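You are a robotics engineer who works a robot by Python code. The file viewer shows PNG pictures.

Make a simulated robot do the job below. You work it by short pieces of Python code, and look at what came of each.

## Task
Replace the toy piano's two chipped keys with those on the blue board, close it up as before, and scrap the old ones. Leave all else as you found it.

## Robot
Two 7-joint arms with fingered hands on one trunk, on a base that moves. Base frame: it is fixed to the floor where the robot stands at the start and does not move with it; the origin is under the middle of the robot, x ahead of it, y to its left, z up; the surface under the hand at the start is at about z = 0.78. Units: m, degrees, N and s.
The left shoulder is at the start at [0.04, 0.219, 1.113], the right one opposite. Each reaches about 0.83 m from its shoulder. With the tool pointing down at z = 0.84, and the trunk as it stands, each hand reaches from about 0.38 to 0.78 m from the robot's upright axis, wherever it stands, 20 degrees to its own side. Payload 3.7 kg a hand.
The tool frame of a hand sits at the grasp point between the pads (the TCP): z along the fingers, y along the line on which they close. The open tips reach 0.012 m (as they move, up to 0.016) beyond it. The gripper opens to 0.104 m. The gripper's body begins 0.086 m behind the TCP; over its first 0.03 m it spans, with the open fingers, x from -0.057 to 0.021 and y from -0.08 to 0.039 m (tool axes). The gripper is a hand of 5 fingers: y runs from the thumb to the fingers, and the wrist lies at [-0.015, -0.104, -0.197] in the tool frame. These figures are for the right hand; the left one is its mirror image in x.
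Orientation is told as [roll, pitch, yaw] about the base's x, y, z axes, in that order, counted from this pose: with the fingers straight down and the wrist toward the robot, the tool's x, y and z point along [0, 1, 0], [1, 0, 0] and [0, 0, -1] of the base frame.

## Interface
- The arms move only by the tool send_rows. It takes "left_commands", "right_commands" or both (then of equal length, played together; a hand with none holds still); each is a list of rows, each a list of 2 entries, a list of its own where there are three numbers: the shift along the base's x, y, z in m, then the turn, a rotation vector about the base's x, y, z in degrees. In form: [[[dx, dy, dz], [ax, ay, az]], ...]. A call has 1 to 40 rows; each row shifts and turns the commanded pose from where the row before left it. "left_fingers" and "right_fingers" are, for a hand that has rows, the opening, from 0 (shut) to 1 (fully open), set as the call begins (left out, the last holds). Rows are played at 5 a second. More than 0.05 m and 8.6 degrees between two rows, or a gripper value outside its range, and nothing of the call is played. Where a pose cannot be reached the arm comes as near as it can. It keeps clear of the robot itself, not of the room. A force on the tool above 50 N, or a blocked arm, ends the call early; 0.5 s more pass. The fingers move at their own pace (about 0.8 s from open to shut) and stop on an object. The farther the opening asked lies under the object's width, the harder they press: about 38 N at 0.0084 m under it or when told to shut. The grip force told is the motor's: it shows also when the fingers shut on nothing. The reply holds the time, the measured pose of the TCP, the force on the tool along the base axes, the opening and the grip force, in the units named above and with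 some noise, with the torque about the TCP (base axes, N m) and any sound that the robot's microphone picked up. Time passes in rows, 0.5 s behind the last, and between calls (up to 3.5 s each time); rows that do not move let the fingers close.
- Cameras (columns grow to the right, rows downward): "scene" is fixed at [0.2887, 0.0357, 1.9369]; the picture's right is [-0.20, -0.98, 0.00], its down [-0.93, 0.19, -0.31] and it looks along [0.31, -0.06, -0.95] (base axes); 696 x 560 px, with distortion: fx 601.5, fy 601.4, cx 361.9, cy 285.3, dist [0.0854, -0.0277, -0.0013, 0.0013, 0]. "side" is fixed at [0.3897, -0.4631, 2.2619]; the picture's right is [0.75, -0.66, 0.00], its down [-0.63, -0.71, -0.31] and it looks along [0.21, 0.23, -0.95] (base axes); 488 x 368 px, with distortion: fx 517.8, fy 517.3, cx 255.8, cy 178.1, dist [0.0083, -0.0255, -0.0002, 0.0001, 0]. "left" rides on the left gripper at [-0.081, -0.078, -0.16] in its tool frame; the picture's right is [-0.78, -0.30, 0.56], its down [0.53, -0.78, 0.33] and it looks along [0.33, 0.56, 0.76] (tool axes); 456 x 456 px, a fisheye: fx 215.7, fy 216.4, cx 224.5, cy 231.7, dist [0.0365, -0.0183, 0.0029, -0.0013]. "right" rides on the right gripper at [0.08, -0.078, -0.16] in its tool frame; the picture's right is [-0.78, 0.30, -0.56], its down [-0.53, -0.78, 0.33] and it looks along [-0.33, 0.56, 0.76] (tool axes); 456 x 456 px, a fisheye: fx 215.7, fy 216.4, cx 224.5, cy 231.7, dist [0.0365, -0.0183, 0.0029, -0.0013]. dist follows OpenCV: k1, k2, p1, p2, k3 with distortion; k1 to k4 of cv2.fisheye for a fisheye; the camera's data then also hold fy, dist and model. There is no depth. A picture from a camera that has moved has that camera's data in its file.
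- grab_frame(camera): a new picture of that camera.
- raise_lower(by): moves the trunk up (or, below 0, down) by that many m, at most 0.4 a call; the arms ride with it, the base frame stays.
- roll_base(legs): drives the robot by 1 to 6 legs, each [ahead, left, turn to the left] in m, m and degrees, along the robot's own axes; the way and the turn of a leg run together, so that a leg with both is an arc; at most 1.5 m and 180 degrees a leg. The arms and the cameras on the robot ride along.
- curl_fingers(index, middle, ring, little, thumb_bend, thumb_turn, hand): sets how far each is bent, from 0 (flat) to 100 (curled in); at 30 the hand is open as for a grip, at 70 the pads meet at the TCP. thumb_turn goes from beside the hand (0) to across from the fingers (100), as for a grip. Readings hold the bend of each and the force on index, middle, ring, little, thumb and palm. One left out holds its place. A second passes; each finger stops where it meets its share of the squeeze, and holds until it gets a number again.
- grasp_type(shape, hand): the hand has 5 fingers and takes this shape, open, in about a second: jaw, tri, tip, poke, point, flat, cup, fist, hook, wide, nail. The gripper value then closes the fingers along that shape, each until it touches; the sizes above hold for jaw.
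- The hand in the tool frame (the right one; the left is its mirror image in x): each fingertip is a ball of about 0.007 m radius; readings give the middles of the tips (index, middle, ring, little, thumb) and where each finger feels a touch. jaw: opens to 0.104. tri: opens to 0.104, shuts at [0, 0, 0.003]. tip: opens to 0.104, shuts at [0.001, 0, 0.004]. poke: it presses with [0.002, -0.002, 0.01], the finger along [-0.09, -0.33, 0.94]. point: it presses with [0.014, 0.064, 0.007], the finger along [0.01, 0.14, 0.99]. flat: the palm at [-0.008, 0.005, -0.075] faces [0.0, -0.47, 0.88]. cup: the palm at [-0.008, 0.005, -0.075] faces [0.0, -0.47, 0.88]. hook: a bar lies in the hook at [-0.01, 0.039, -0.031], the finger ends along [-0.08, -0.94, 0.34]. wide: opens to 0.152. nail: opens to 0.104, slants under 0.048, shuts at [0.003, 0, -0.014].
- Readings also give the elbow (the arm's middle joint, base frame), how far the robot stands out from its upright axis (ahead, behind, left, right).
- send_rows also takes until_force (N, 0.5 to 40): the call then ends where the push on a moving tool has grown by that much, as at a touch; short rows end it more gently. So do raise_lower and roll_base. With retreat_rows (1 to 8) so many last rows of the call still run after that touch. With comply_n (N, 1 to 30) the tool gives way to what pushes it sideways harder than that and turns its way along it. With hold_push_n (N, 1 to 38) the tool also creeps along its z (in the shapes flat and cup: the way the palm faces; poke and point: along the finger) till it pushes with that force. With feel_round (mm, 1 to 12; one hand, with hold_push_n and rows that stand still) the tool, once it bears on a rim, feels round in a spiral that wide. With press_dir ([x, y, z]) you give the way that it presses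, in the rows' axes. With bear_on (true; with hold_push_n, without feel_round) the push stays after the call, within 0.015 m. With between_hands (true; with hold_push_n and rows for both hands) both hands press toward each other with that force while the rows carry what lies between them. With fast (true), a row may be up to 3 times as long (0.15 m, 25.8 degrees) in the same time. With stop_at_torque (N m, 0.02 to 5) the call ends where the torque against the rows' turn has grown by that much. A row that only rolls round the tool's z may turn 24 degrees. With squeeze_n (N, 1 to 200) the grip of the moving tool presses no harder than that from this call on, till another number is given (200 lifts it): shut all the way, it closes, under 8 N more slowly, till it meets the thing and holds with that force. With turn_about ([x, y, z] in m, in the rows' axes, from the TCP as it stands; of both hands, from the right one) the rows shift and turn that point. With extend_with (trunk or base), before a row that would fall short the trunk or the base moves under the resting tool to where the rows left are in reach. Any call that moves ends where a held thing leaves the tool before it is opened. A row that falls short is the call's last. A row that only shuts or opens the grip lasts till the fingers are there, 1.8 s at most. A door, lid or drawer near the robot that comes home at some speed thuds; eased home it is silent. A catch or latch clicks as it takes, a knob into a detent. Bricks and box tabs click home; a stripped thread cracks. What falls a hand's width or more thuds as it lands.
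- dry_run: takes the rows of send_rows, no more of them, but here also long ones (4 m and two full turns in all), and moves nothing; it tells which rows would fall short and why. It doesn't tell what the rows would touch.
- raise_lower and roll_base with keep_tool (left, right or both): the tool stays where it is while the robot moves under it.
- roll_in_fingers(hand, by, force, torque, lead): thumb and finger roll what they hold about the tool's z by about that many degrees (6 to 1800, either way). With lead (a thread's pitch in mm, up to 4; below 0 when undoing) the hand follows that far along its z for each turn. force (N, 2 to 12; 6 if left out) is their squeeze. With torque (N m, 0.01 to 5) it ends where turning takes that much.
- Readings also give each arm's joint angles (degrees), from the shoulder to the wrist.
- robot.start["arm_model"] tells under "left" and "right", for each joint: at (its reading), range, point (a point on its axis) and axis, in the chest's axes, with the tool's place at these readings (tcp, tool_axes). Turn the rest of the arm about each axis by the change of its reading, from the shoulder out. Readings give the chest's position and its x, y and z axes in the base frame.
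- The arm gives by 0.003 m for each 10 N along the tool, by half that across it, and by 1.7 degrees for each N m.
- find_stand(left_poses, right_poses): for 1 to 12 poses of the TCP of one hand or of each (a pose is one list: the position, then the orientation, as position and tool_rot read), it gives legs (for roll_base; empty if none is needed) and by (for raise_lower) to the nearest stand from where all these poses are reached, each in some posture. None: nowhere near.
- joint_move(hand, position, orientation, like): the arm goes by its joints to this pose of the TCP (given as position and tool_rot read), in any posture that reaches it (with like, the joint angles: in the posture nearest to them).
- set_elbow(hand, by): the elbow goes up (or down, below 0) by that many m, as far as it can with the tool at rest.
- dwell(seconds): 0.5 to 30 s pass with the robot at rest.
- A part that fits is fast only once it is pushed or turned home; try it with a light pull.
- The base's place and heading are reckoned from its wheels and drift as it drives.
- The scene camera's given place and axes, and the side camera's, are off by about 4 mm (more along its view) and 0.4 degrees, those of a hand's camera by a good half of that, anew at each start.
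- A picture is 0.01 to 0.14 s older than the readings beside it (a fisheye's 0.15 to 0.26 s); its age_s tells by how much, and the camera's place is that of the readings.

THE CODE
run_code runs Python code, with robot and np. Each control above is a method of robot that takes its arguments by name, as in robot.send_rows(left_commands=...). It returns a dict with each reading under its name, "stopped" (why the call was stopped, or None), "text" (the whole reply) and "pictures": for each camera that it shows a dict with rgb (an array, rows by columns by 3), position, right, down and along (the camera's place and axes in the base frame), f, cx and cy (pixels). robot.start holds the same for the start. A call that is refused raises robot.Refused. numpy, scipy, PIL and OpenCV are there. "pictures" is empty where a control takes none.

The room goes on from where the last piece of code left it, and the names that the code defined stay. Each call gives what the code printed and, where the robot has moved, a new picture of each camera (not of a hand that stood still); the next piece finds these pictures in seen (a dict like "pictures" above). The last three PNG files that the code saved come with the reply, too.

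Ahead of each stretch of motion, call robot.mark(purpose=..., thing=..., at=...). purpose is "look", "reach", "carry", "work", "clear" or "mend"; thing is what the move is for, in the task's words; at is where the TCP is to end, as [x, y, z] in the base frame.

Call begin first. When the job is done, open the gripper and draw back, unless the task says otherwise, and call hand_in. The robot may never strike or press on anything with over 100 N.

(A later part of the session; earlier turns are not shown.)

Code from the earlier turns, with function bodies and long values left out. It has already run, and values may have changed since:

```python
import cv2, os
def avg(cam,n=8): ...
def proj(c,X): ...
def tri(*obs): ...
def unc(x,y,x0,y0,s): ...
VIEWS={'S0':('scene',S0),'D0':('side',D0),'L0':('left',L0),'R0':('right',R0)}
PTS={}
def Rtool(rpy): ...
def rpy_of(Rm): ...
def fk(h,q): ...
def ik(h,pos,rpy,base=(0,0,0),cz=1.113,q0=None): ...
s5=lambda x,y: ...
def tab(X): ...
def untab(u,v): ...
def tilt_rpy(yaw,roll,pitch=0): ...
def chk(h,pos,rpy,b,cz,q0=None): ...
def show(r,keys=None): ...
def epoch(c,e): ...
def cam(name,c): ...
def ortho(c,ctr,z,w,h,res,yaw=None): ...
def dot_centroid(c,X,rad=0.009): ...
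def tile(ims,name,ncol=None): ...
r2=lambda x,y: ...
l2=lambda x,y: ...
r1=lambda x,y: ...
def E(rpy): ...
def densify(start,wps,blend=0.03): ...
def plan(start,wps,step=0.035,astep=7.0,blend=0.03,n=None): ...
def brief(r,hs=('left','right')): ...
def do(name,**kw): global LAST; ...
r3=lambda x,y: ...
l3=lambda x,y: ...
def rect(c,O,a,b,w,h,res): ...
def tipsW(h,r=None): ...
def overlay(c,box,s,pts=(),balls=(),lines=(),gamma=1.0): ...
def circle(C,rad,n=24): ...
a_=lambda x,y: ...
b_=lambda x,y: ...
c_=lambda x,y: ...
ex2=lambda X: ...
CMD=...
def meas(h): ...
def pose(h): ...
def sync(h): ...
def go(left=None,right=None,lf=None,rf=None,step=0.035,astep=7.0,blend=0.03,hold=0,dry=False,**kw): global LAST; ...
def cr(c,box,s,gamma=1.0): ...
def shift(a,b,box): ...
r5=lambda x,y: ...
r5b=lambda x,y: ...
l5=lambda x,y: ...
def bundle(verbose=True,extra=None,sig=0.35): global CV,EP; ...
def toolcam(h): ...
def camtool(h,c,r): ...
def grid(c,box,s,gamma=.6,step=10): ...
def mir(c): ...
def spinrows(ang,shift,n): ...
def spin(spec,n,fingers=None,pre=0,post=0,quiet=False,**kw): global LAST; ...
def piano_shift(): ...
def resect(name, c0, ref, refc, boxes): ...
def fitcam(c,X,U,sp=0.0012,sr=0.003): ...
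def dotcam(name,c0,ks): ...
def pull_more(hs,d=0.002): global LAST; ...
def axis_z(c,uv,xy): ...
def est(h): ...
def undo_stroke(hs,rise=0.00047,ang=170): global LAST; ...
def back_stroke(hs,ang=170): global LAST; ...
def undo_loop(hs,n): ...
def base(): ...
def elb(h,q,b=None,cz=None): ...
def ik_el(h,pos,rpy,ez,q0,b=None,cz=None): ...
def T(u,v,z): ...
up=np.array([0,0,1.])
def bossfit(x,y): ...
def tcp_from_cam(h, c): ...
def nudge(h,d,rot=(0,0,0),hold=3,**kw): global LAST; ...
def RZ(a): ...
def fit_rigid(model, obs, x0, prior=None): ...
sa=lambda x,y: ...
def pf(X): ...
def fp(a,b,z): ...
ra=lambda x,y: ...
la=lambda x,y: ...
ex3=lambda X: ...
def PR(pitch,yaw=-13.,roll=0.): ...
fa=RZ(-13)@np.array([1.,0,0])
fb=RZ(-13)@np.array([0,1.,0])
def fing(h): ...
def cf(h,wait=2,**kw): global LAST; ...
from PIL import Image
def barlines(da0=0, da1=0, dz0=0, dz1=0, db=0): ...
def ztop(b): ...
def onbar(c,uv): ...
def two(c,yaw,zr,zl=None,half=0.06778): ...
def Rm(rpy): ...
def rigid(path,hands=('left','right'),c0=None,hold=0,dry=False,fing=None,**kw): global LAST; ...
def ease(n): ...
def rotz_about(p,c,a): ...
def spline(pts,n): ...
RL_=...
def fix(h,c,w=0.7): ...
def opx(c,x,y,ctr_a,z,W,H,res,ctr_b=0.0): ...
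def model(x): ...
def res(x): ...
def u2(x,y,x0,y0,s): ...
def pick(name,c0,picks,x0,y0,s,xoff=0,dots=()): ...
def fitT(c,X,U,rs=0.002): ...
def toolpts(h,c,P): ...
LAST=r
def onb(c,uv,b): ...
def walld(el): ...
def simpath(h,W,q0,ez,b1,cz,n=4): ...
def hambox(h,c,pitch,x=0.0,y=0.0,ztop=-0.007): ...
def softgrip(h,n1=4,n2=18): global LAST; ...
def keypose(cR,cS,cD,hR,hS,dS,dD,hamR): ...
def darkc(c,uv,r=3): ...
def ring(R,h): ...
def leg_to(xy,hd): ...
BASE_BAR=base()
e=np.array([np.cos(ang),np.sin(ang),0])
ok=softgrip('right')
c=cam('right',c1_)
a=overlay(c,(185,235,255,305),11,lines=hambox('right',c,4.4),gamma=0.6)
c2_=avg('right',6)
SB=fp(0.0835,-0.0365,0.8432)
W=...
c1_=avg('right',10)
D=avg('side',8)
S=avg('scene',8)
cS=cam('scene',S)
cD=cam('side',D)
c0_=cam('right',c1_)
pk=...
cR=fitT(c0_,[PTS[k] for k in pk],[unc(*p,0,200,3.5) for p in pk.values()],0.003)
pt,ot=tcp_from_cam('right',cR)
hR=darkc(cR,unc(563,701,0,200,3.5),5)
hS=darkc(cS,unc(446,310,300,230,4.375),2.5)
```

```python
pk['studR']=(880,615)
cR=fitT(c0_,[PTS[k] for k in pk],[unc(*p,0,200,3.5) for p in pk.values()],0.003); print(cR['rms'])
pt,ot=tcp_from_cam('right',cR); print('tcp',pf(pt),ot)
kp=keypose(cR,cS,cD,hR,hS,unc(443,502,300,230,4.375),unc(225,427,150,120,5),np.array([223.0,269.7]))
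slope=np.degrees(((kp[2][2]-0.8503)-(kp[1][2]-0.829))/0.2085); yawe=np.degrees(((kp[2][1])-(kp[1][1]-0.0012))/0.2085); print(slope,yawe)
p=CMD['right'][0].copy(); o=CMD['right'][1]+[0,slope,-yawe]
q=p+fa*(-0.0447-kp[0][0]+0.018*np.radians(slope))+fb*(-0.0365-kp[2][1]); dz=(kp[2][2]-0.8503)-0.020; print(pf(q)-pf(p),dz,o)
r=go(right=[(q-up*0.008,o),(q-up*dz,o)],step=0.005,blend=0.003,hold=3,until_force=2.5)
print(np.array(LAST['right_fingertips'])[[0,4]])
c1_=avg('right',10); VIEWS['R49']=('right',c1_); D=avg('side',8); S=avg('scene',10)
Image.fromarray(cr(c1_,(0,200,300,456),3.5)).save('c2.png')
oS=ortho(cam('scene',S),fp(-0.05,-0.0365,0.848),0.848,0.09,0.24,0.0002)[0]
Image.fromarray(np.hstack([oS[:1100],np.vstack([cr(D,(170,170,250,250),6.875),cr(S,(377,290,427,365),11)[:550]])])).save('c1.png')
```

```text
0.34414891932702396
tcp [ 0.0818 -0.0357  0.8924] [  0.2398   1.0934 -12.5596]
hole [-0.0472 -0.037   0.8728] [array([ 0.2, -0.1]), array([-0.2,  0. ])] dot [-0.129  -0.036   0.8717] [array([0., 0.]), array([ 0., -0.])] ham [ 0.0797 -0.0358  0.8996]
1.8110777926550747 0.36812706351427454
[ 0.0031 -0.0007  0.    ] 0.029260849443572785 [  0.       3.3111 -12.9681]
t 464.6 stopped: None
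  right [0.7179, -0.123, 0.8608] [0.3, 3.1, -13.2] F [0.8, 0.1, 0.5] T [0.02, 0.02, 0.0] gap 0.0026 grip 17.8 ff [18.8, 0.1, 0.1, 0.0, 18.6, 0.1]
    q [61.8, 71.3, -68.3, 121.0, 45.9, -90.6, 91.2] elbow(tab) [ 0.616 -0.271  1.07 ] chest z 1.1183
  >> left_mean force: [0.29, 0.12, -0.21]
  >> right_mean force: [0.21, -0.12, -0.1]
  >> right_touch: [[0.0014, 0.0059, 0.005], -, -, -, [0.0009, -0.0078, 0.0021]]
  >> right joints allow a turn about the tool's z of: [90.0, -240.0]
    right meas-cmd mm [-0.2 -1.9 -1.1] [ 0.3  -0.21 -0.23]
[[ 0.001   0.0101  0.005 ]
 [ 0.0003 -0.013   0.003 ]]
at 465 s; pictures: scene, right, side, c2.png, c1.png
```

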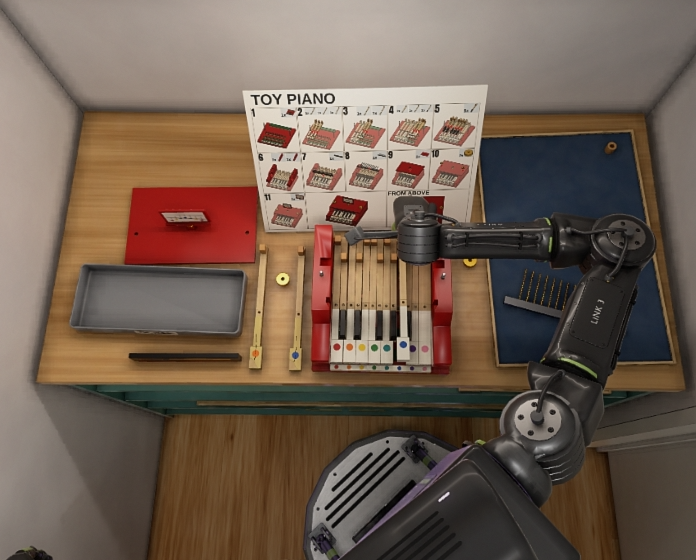

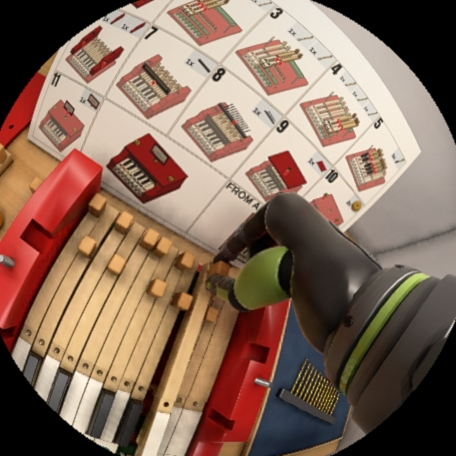

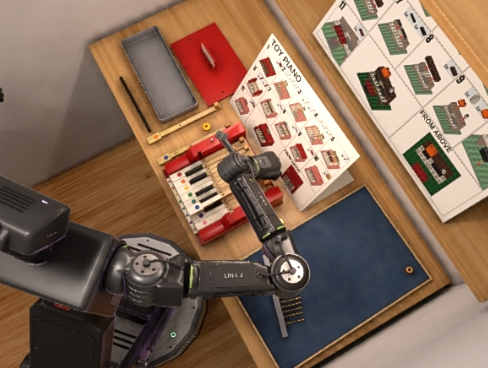

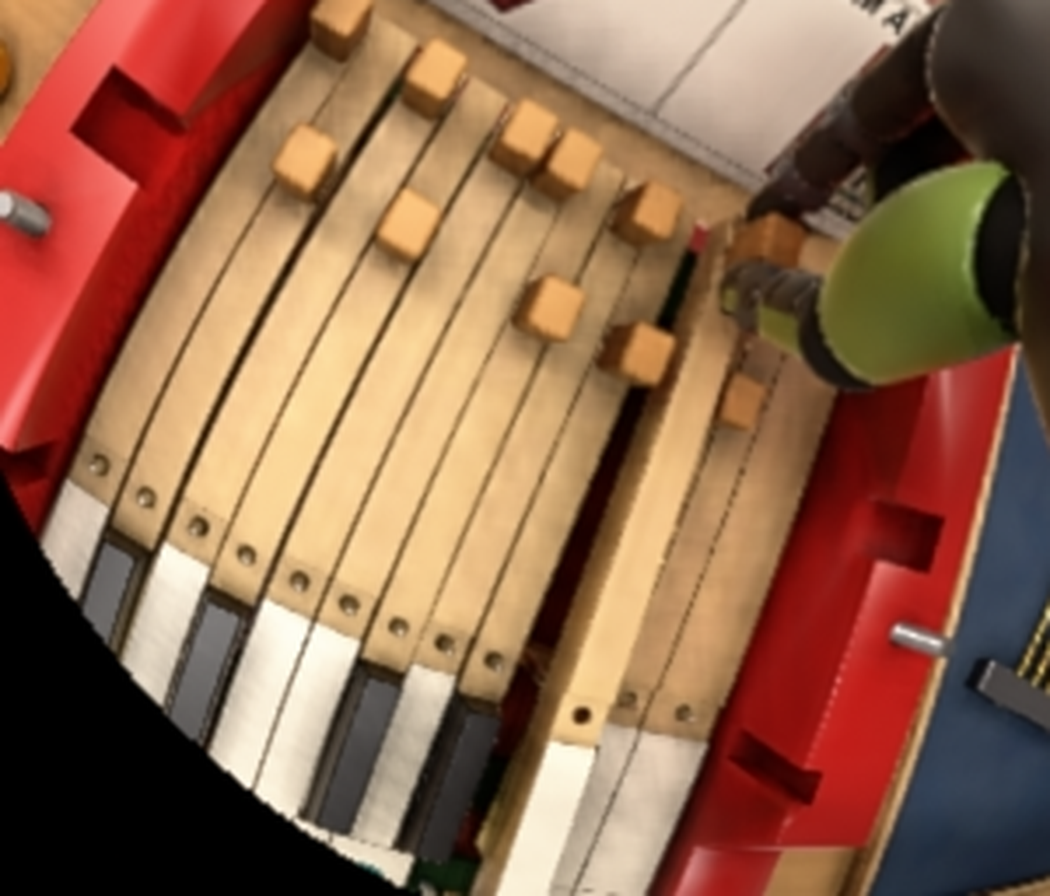

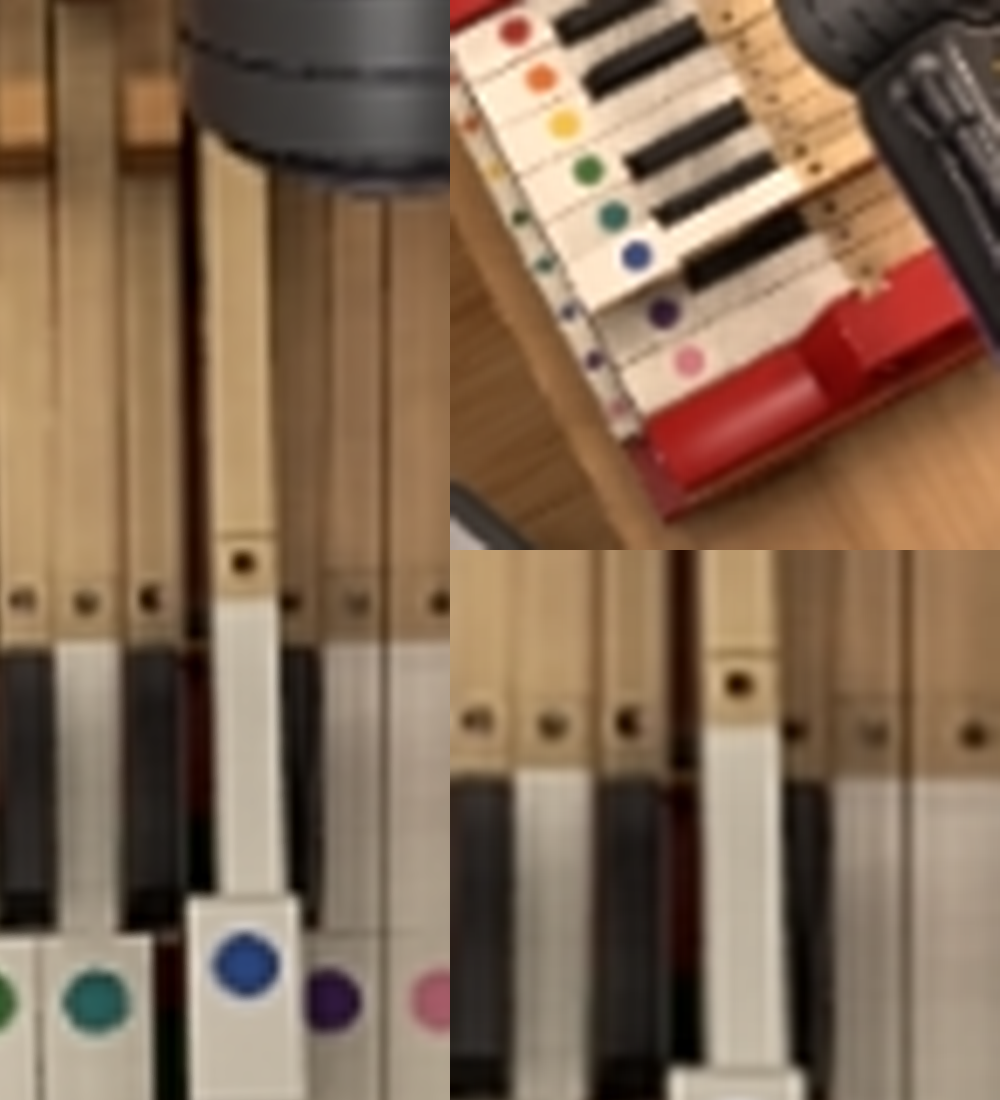

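```python
def bluepose(picks,hRp,dDp,hSb,dSb,z=0.848):
    cS=cam('scene',S); cD=cam('side',D); c0_=cam('right',c1_)
    cR=fitT(c0_,[PTS[k] for k in picks],[unc(*p,0,200,3.5) for p in picks.values()],0.003); pt,ot=tcp_from_cam('right',cR); print(round(cR['rms'],2),'tcp',pf(pt),ot)
    hR=darkc(cR,unc(*hRp,0,200,3.5),5); print(hR)
    op=lambda x,y: np.ravel(proj(cS,fp(-0.05+(600-y)*0.0002,-0.0365+(225-x)*0.0002,z)))
    hS=darkc(cS,op(*hSb),2.5)
    kp=keypose(cR,cS,cD,hR,hS,op(*dSb),unc(dDp[0]-450,dDp[1],170,170,6.875),np.array([223.0,269.7]))
    slope=np.degrees(((kp[2][2]-0.8503)-(kp[1][2]-0.829))/0.2085); yawe=np.degrees(((kp[2][1])-(kp[1][1]-0.0012))/0.2085); print('slope',slope,'yaw',yawe)
    return kp,slope,yawe
pk={'hole0':(98,464),'hole1':(146,497),'hole2':(198,526),'hole3':(246,554),'hole4':(299,580),'hole5':(349,603),'hole6':(398,627),'hole7':(445,643),'hole8':(493,660),'hole11':(628,699),'hole12':(684,712),'studR':(941,643)}
kp,slope,yawe=bluepose(pk,(582,715),(637,256),(243,563),(246,964))
```

```text
0.38 tcp [ 0.0852 -0.0371  0.8626] [  0.0838   2.9668 -13.3008]
[165.795  403.9588]
hole [-0.0446 -0.0398  0.8544] [array([-0.,  0.]), array([ 0., -0.])] dot [-0.1256 -0.0401  0.8601] [array([0., 0.]), array([ 0. , -0.1])] ham [ 0.0834 -0.0373  0.8698]
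slope -3.1926781468531797 yaw 1.1068642402183073
at 465 s; pictures: none, as the robot has not moved
```

```python
robot.mark(purpose='mend',thing='spare blue key',at=SB.tolist())
p=CMD['right'][0].copy(); o=CMD['right'][1]+[0,0.3,-1.1]
r=go(right=[(p+up*0.012+fb*0.0008-fa*0.0007,o)],step=0.004,hold=4)
print(np.array(LAST['right_fingertips'])[[0,4]])
c1_=avg('right',10); VIEWS['R50']=('right',c1_); D=avg('side',8); S=avg('scene',10)
Image.fromarray(cr(c1_,(0,200,300,456),3.5)).save('c2.png')
oS=ortho(cam('scene',S),fp(-0.05,-0.0365,0.86),0.86,0.09,0.24,0.0002)[0]
Image.fromarray(np.hstack([oS[:1100],np.vstack([cr(D,(170,170,250,250),6.875),cr(S,(377,290,427,365),11)[:550]])])).save('c1.png')
```

```text
t 466.5 stopped: None
  right [0.7171, -0.1221, 0.8725] [0.1, 3.6, -14.3] F [1.0, 0.0, -0.7] T [0.0, -0.03, -0.04] gap 0.0026 grip 17.8 ff [18.9, 0.0, 0.0, 0.0, 18.8, 0.0]
    q [63.0, 70.7, -67.2, 120.9, 47.7, -92.9, 91.1] elbow(tab) [ 0.617 -0.272  1.072] chest z 1.1183
  >> left_mean force: [-0.23, 0.13, -0.04]
  >> right_mean force: [0.06, -0.25, -0.43]
  >> right_touch: [[0.0007, 0.0063, 0.0052], -, -, -, [-0.0005, -0.0091, 0.0034]]
  >> right joints allow a turn about the tool's z of: [90.0, -240.0]
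    right meas-cmd mm [-0.5 -1.9 -1.4] [ 0.1  -0.01 -0.23]
[[ 0.001   0.0101  0.005 ]
 [ 0.0003 -0.013   0.003 ]]
at 467 s; pictures: scene, right, side, c2.png, c1.png
```

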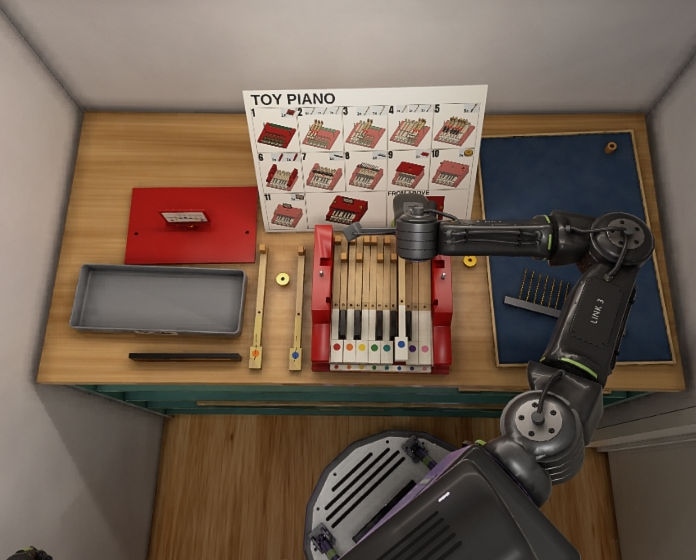

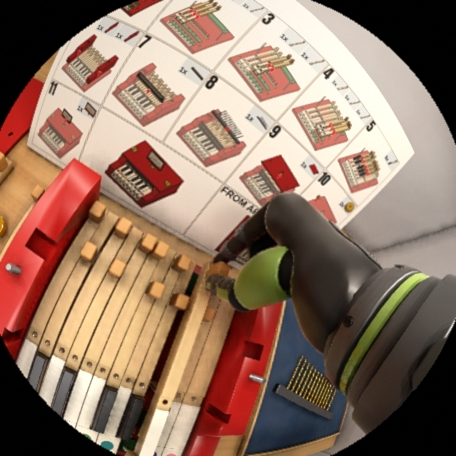

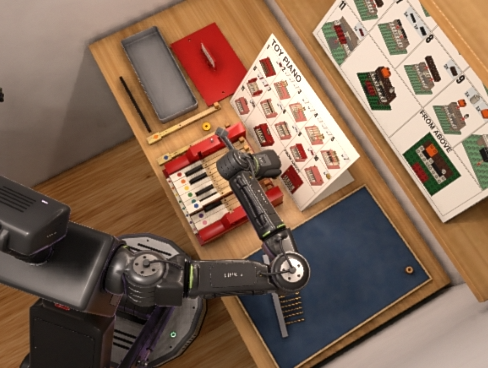

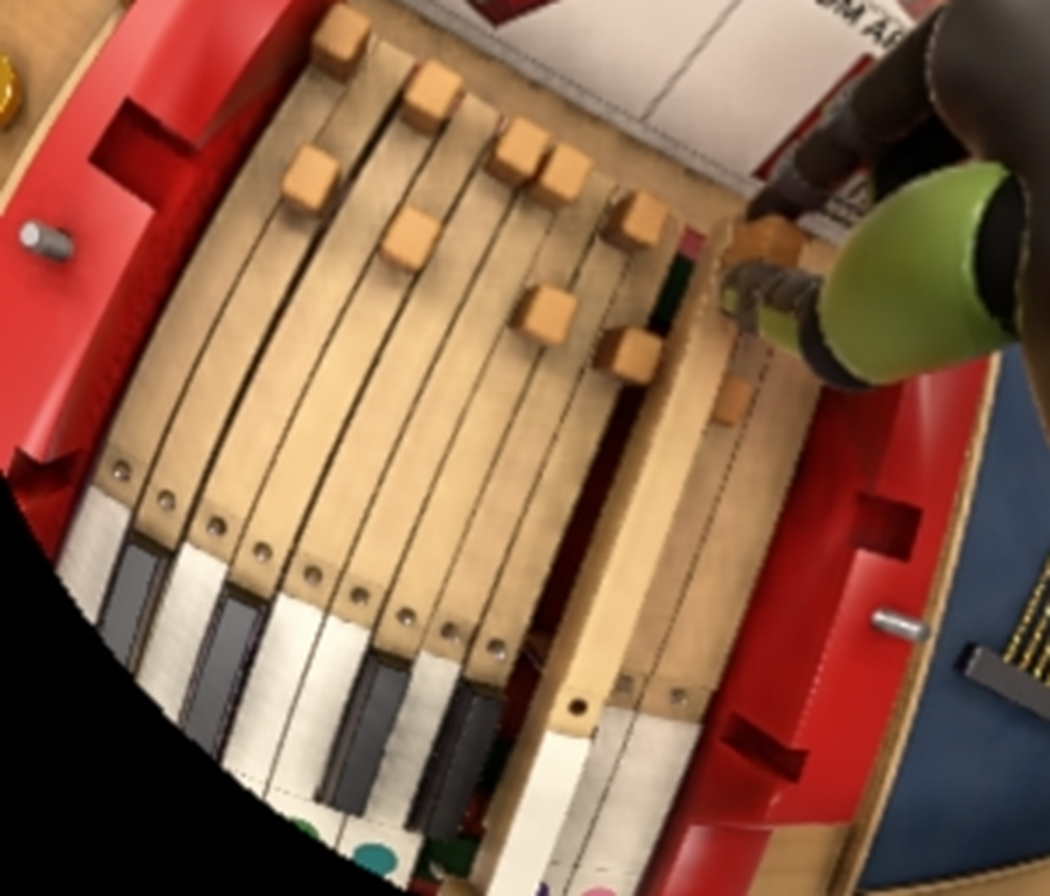

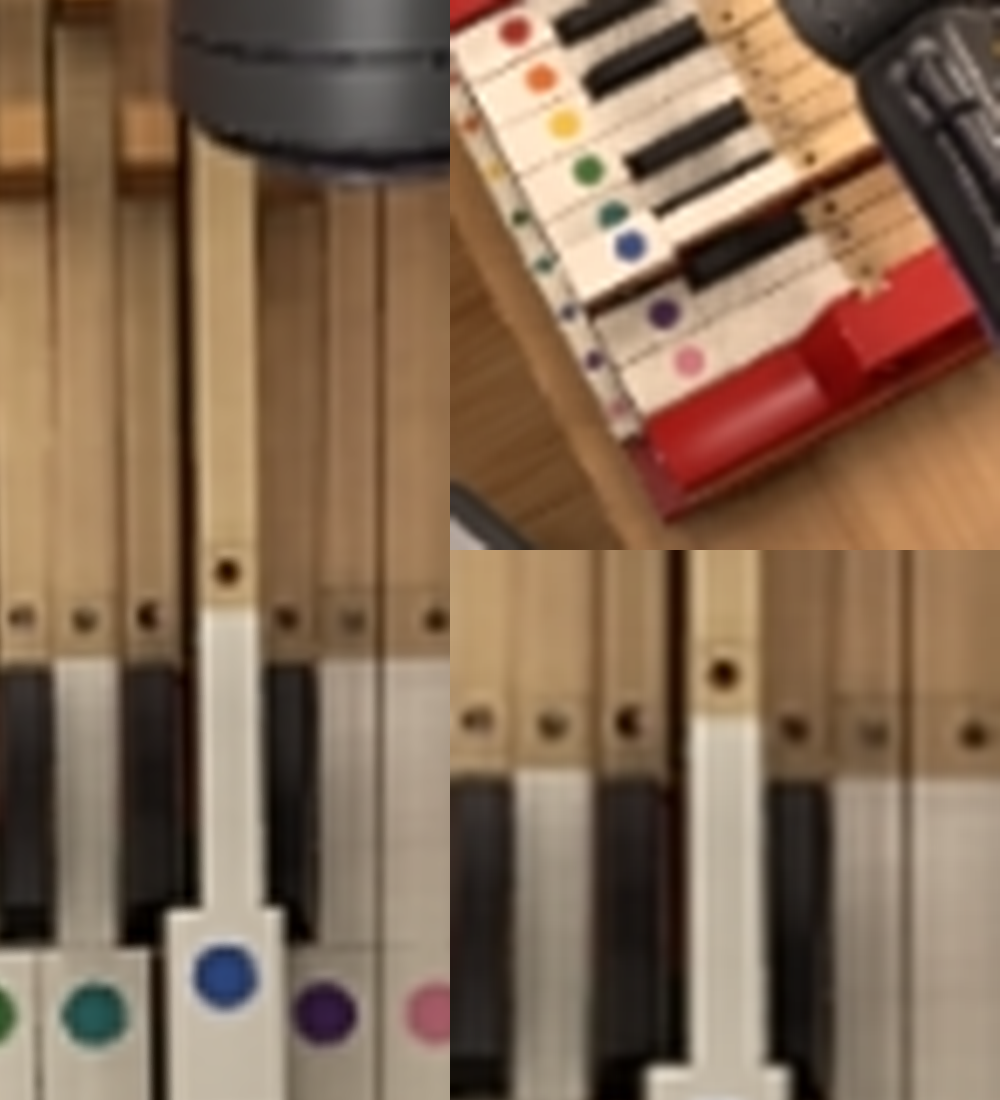

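```python
pk={'hole0':(121,470),'hole1':(166,499),'hole2':(216,526),'hole3':(262,551),'hole4':(312,574),'hole5':(359,595),'hole6':(406,615),'hole7':(450,631),'hole8':(496,647),'hole12':(679,695),'studR':(922,630),'studL':(31,235),'teal':(375,858)}
kp,slope,yawe=bluepose(pk,(578,707),(630,246),(227,571),(225,976),z=0.86)
```

```text
0.27 tcp [ 0.0847 -0.0361  0.8734] [  0.1713   3.4639 -14.2652]
[164.6913 401.5344]
hole [-0.0448 -0.0371  0.8615] [array([ 0.1, -0. ]), array([-0.1,  0. ])] dot [-0.1263 -0.0363  0.8647] [array([0., 0.]), array([ 0. , -0.1])] ham [ 0.083  -0.0362  0.8806]
slope -1.4821158783657873 yaw 0.3540677203381599
at 467 s; pictures: none, as the robot has not moved
```

```python
robot.mark(purpose='carry',thing='spare blue key',at=SB.tolist())
p=CMD['right'][0].copy(); o=CMD['right'][1]+[0,-1.6,-0.3]
q=p-fa*0.0004
r=go(right=[(q-up*0.002,o),(q-up*0.0115,o)],step=0.002,astep=1.0,blend=0,hold=3,until_force=2.5)
print(np.array(LAST['right_fingertips'])[[0,4]])
c1_=avg('right',10); VIEWS['R51']=('right',c1_); D=avg('side',8); S=avg('scene',10)
Image.fromarray(cr(c1_,(0,200,300,456),3.5)).save('c2.png')
oS=ortho(cam('scene',S),fp(-0.05,-0.0365,0.847),0.847,0.09,0.24,0.0002)[0]
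Image.fromarray(np.hstack([oS[:1100],np.vstack([cr(D,(170,170,250,250),6.875),cr(S,(377,290,427,365),11)[:550]])])).save('c1.png')
```

```text
t 468.9 stopped: None
  right [0.7153, -0.1228, 0.8625] [0.2, 2.1, -14.7] F [0.5, 0.6, 0.9] T [-0.02, -0.03, 0.03] gap 0.0026 grip 17.7 ff [18.8, 0.1, 0.0, 0.0, 18.8, 0.0]
    q [61.4, 70.5, -68.2, 121.5, 44.6, -92.3, 93.1] elbow(tab) [ 0.614 -0.272  1.064] chest z 1.1183
  >> left_mean force: [-0.08, -0.06, 0.0]
  >> right_mean force: [0.09, -0.32, -0.19]
  >> right_touch: [[0.0005, 0.006, 0.0053], -, -, -, [0.0001, -0.0094, 0.0032]]
  >> right joints allow a turn about the tool's z of: [90.0, -240.0]
    right meas-cmd mm [-1.9 -2.7  0.1] [ 0.2   0.09 -0.33]
[[ 0.001   0.0101  0.005 ]
 [ 0.0003 -0.013   0.003 ]]
at 469 s; pictures: scene, right, side, c2.png, c1.png
```

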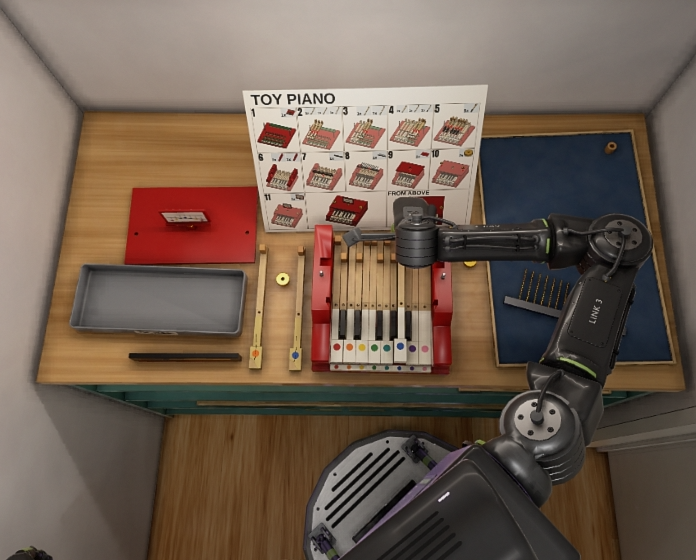

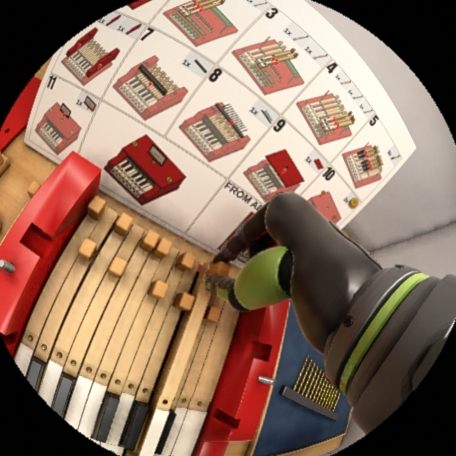

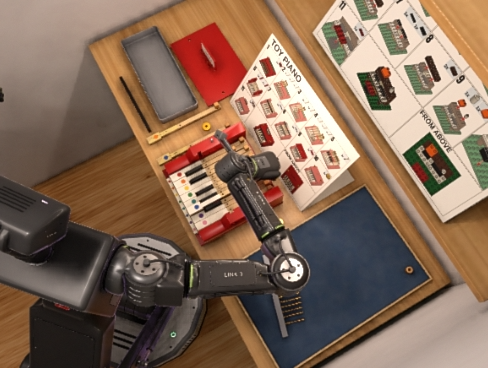

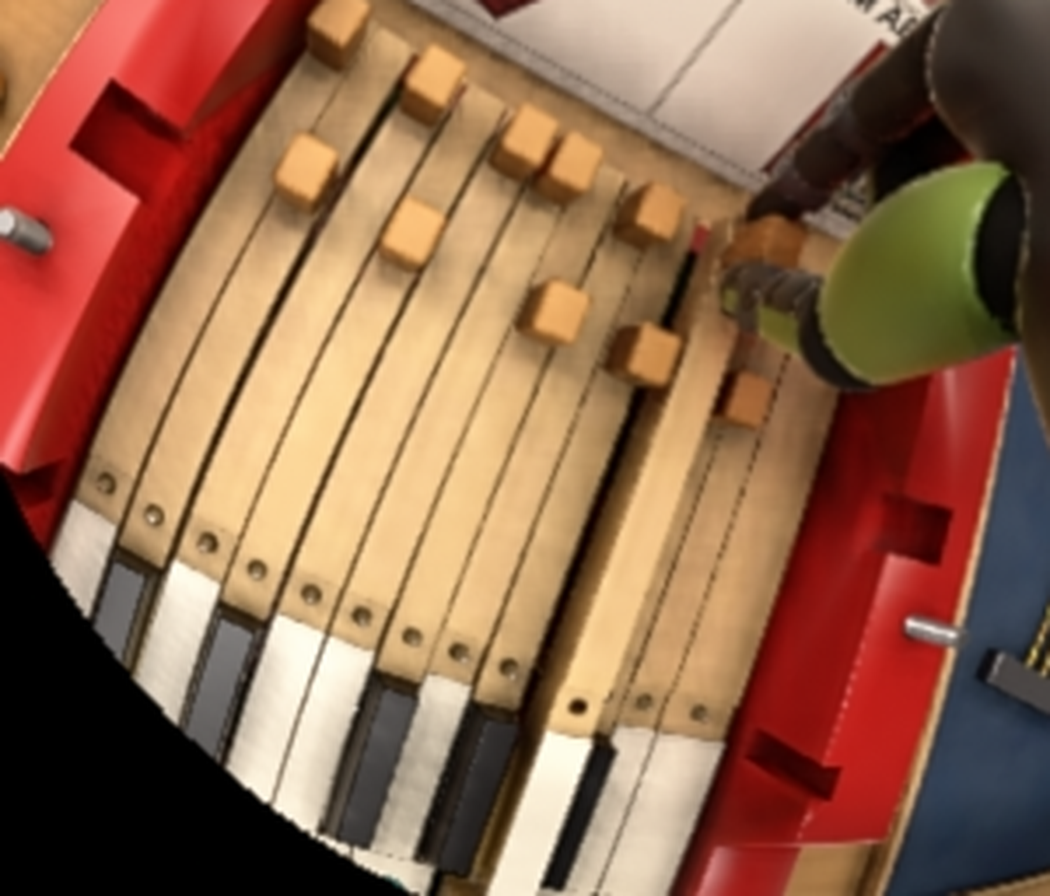

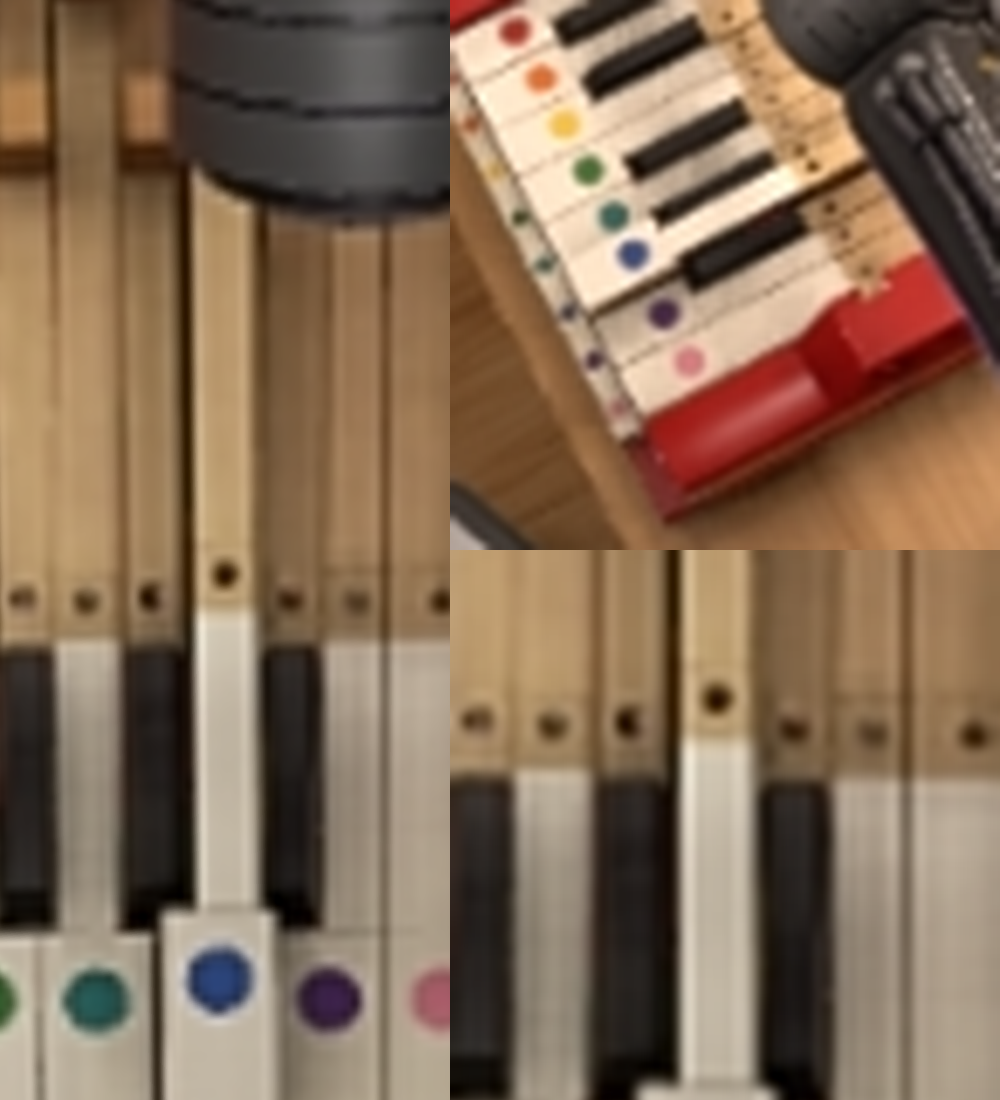

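```python
q=CMD['right'][0]+fa*0.0002; o=CMD['right'][1].copy()
r=go(right=[(q-up*0.0205,o)],step=0.002,blend=0.0,hold=3,until_force=2.0)
print(pf(meas('right')[0]),np.array(LAST['right_fingertips'])[[0,4]])
c1_=avg('right',8); VIEWS['R52']=('right',c1_); D=avg('side',8); S=avg('scene',10)
Image.fromarray(cr(c1_,(0,200,300,456),3.5)).save('c2.png')
oS=ortho(cam('scene',S),fp(-0.05,-0.0365,0.828),0.828,0.09,0.24,0.0002)[0]
Image.fromarray(np.hstack([oS[100:1200],np.vstack([cr(D,(170,170,250,250),6.875),cr(S,(377,315,427,390),11)[100:650]])])).save('c1.png')
```

```text
t 472.0 stopped: stopped in row 13 (right hand): the force on the tool changed by as much as was asked; the commanded pose now lies on the row's line, as far along as the tool got
  right [0.7154, -0.1222, 0.8431] [0.2, 2.1, -14.7] F [-0.1, -0.2, -0.5] T [-0.07, -0.05, 0.06] gap 0.0028 grip 17.8 ff [19.5, 0.0, 0.1, 0.1, 19.7, 0.0]
    q [59.1, 70.0, -69.2, 120.7, 42.1, -90.2, 94.3] elbow(tab) [ 0.616 -0.269  1.061] chest z 1.1183
  >> right_touch: [[0.0009, 0.0055, 0.0048], -, -, -, [0.0004, -0.008, 0.003]]
  >> right joints allow a turn about the tool's z of: [90.0, -240.0]
  >> stopped in row 13 (right hand): the force on the tool changed by as much as was asked; the commanded pose now lies on the row's line, as far along as the tool got
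    right meas-cmd mm [-2.  -2.1 -0.3] [ 0.2   0.09 -0.33]
[ 0.0842 -0.0388  0.8431] [[ 0.001   0.0101  0.005 ]
 [ 0.0009 -0.013   0.0031]]
at 472 s; pictures: scene, right, side, c2.png, c1.png
```

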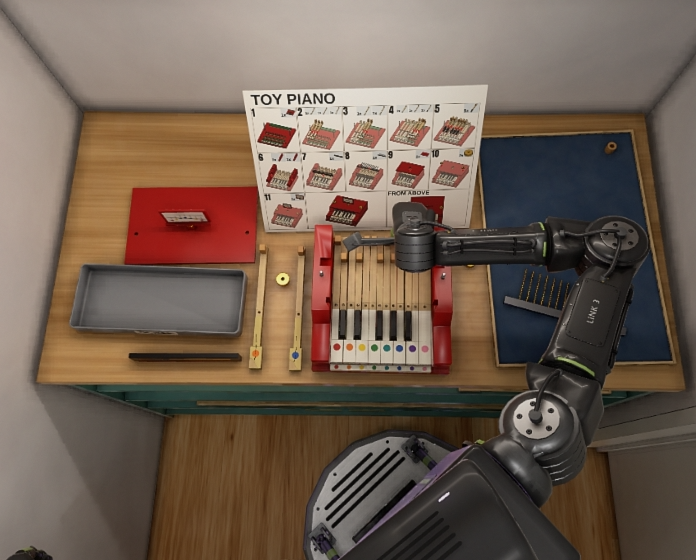

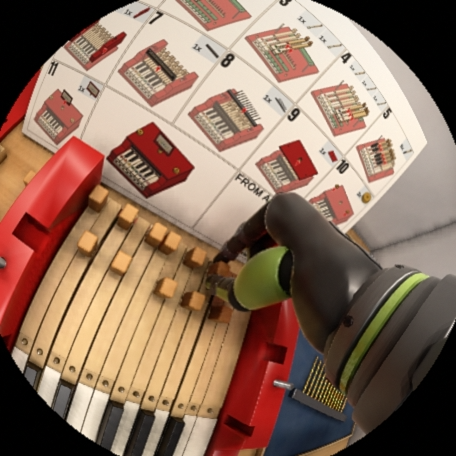

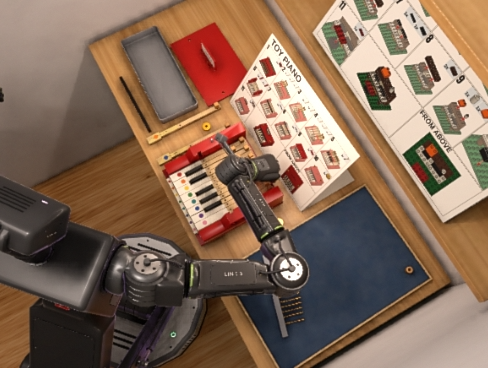

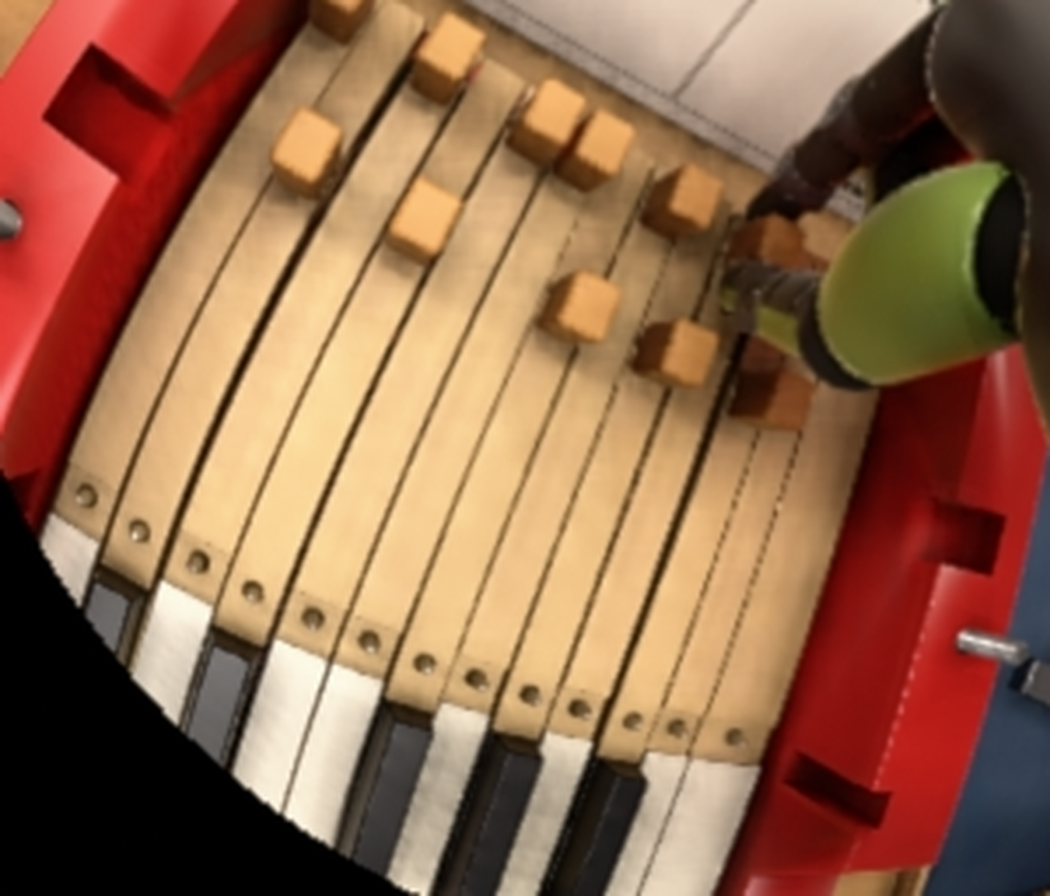

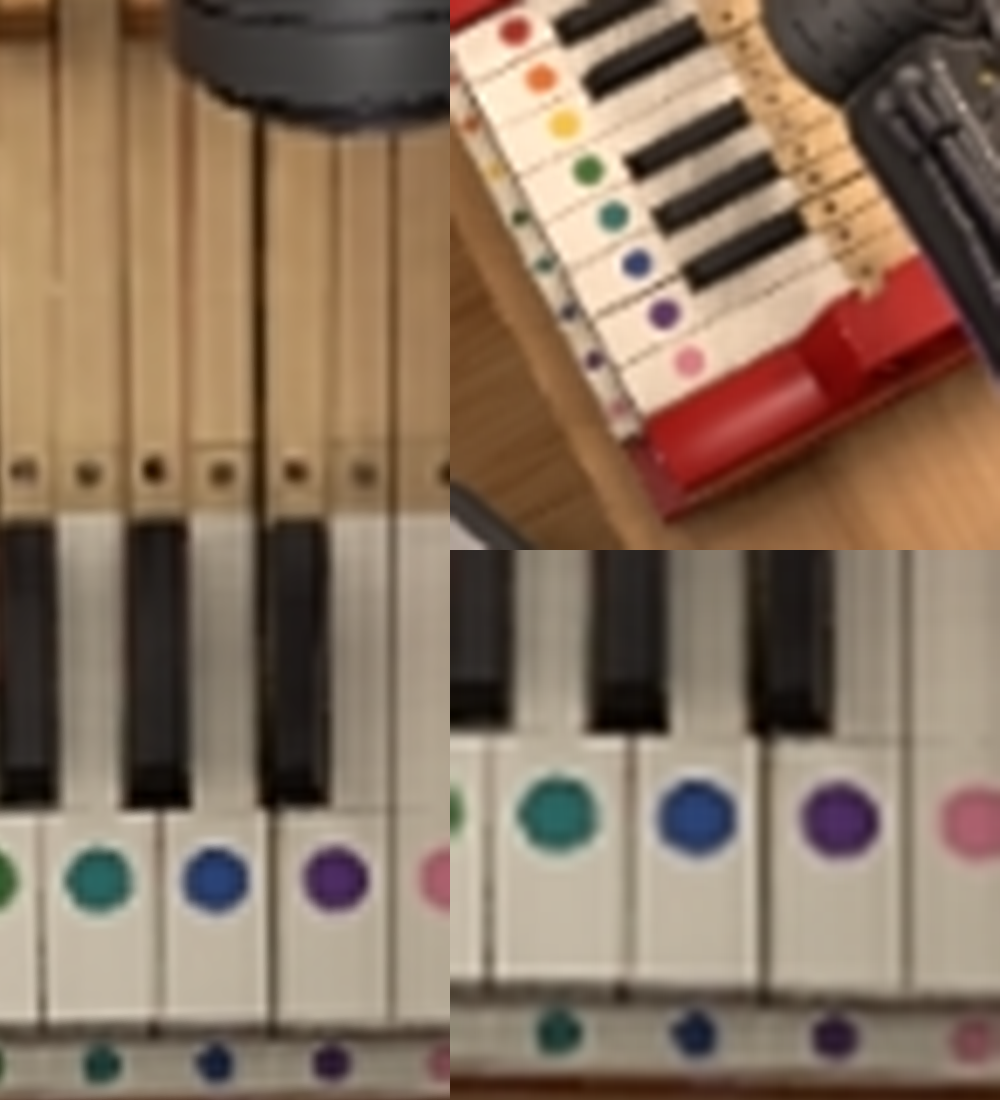

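```python
robot.mark(purpose='clear',thing='spare blue key',at=T(0.72,0.04,0.93).tolist())
r=go(right=[(CMD['right'][0]-up*0.0004,CMD['right'][1])],rf=0.21,hold=3)
p=CMD['right'][0].copy()
r=go(right=[(p+up*0.025,CMD['right'][1]),(T(0.72,0.045,0.925),[6,0,14])],step=0.025)
r=do('set_elbow',hand='right',by=0.945-LAST['right_elbow'][2])
S6=avg('scene',10); D6=avg('side',10); VIEWS['S6']=('scene',S6); VIEWS['D6']=('side',D6)
b0=base(); lg=leg_to(BASE_BAR[:2],BASE_BAR[2]); print(lg)
def sweep(P,lg):
    out=[]
    for s in np.linspace(0,1,13):
        th=np.radians(lg[2]*s); A=np.eye(2)*s if abs(th)<1e-6 else np.array([[np.sin(th),-(1-np.cos(th))],[1-np.cos(th),np.sin(th)]])/np.radians(lg[2])
        xy=np.array(b0[:2])+Rm([0,0,b0[2]]).apply(np.r_[A@np.array(lg[:2]),0])[:2]
        q=Rm([0,0,lg[2]*s]).apply(np.array(P)-[b0[0],b0[1],0])+[xy[0],xy[1],0]; out.append(tab(q))
    return np.array(out)
el=np.array(LAST['right_elbow']); m=meas('right'); R_=Rtool(m[1]); R_=R_.as_matrix() if hasattr(R_,'as_matrix') else R_; wr=m[0]+R_@np.array([-0.015,-0.104,-0.197])
for n,P in (('elbow',el),('mid forearm',(el+wr)/2),('wrist',wr),('tcp',m[0])):
    w=sweep(P,lg); print(n,'min wall',round(min(walld(x) for x in w),3),'end',np.round(w[-1],3))
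oS=ortho(cam('scene',S6),fp(-0.05,0.0,0.828),0.828,0.22,0.24,0.0003)[0]; Image.fromarray(oS).save('c2.png')
```

```text
t 473.9 stopped: None
  right [0.7161, -0.1221, 0.8423] [0.1, 2.3, -14.6] F [0.1, -0.2, -0.3] T [-0.01, -0.02, -0.02] gap 0.0223 grip 0.1 ff [0.0, 0.0, 0.0, 0.0, 0.0, 0.0]
    q [59.0, 69.9, -69.2, 120.6, 42.1, -90.1, 94.3] elbow(tab) [ 0.616 -0.269  1.061] chest z 1.1183
  >> left_mean force: [0.16, 0.19, 0.01]
  >> right_mean force: [-0.13, -0.13, 0.09]
  >> right joints allow a turn about the tool's z of: [90.0, -240.0]
    right meas-cmd mm [-1.3 -2.  -0.7] [ 0.1   0.29 -0.23]
t 475.7 stopped: None
  right [0.7107, -0.1126, 0.922] [6.2, 0.1, 13.8] F [0.3, 0.4, 0.4] T [0.01, 0.0, 0.02] gap 0.0223 grip 0.0 ff [0.1, 0.0, 0.0, 0.0, 0.1, 0.0]
    q [63.3, 82.8, -61.4, 124.6, 59.4, -69.5, 63.7] elbow(tab) [ 0.585 -0.323  1.103] chest z 1.1183
  >> right joints allow a turn about the tool's z of: [120.0, -210.0]
    right meas-cmd mm [-2.2 -1.9 -3. ] [ 0.2  0.1 -0.2]
t 477.7 stopped: None
  right [0.7107, -0.1123, 0.9216] [6.4, 0.2, 13.7] F [-0.7, 0.6, 0.3] T [-0.03, 0.0, 0.01] gap 0.0223 grip 0.1 ff [0.1, 0.1, 0.0, 0.1, 0.0, 0.0]
    q [19.7, 54.3, 0.2, 124.6, 46.9, -96.3, 43.9] elbow(tab) [ 0.571 -0.266  0.95 ] chest z 1.1179
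[-0.007192258895111372, 0.02622549737879855, -45.5]
elbow min wall 0.083 end [ 0.24  -0.456  0.95 ]
mid forearm min wall 0.111 end [ 0.346 -0.4    1.033]
wrist min wall 0.155 end [ 0.453 -0.345  1.116]
tcp min wall 0.156 end [ 0.563 -0.344  0.922]
at 478 s; pictures: scene, right, side, c2.png
```

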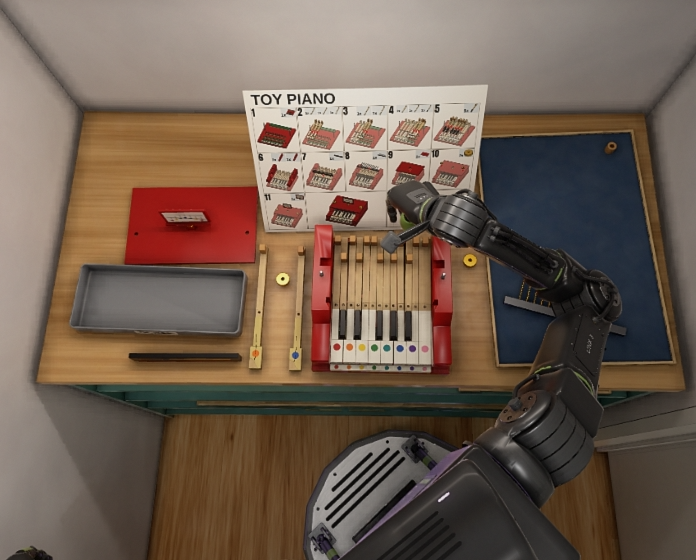

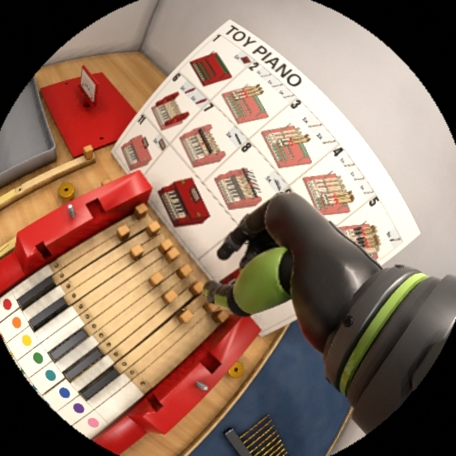

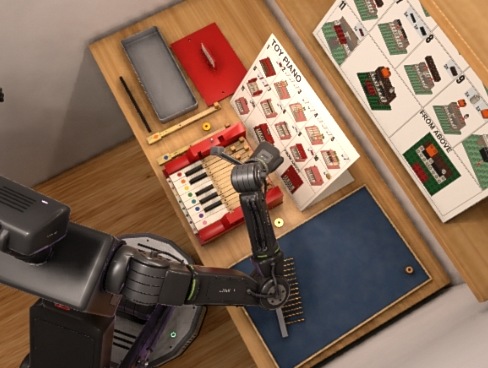

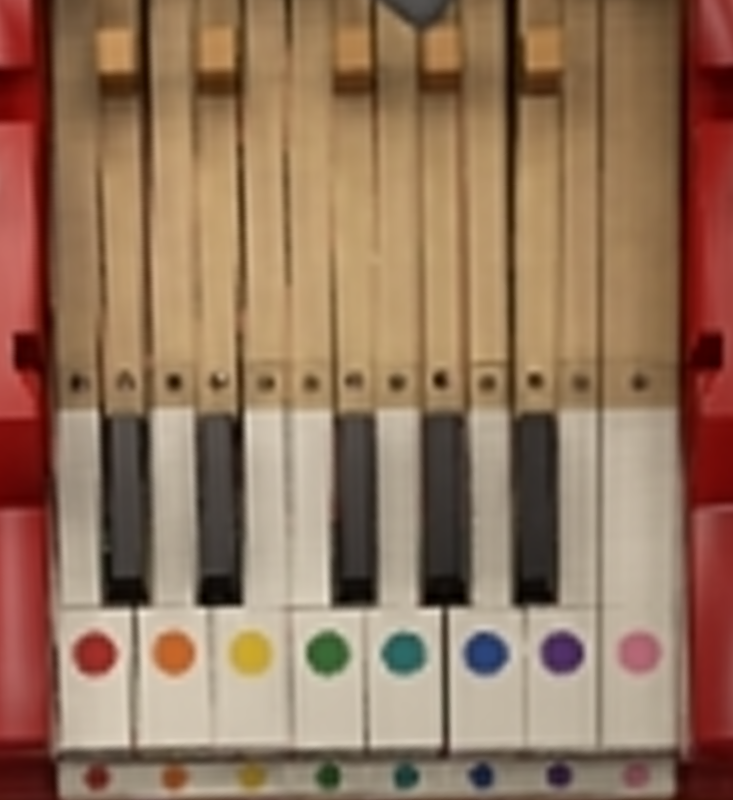

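```python
import inspect
from PIL import Image
print(CMD); print(base())
```

```text
{'left': [array([0.6197, 0.304 , 0.92  ]), array([  0.,   0., -11.])], 'right': [array([ 0.7129, -0.1107,  0.925 ]), array([ 6.,  0., 14.])]}
(0.1581, -0.0292, 30.3)
at 478 s; pictures: none, as the robot has not moved
```

```python
S7=avg('scene',6); D7=avg('side',6)
im=np.concatenate([cv2.resize(S7['rgb'],None,fx=1.5,fy=1.5,interpolation=cv2.INTER_CUBIC)],1)
Image.fromarray(im).save('c1.png')
def g(k): 
    v=VIEWS[k]; return v['rgb']
Image.fromarray(np.concatenate([np.concatenate([g('L19'),g('L20')],1),np.concatenate([g('L21'),g('L22')],1)],0)).resize((1300,1300),Image.LANCZOS).save('c2.png')
print(RL_)
print(type(VIEWS['L20']), VIEWS['L20'].keys())
```

```text
Traceback (most recent call last):
  File "code168", line 6, in <module>
    Image.fromarray(np.concatenate([np.concatenate([g('L19'),g('L20')],1),np.concatenate([g('L21'),g('L22')],1)],0)).resize((1300,1300),Image.LANCZOS).save('c2.png')
                                                    ~^^^^^^^
  File "code168", line 5, in g
    v=VIEWS[k]; return v['rgb']
                       ~^^^^^^^
TypeError: tuple indices must be integers or slices, not str
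at 478 s; pictures: c1.png
```

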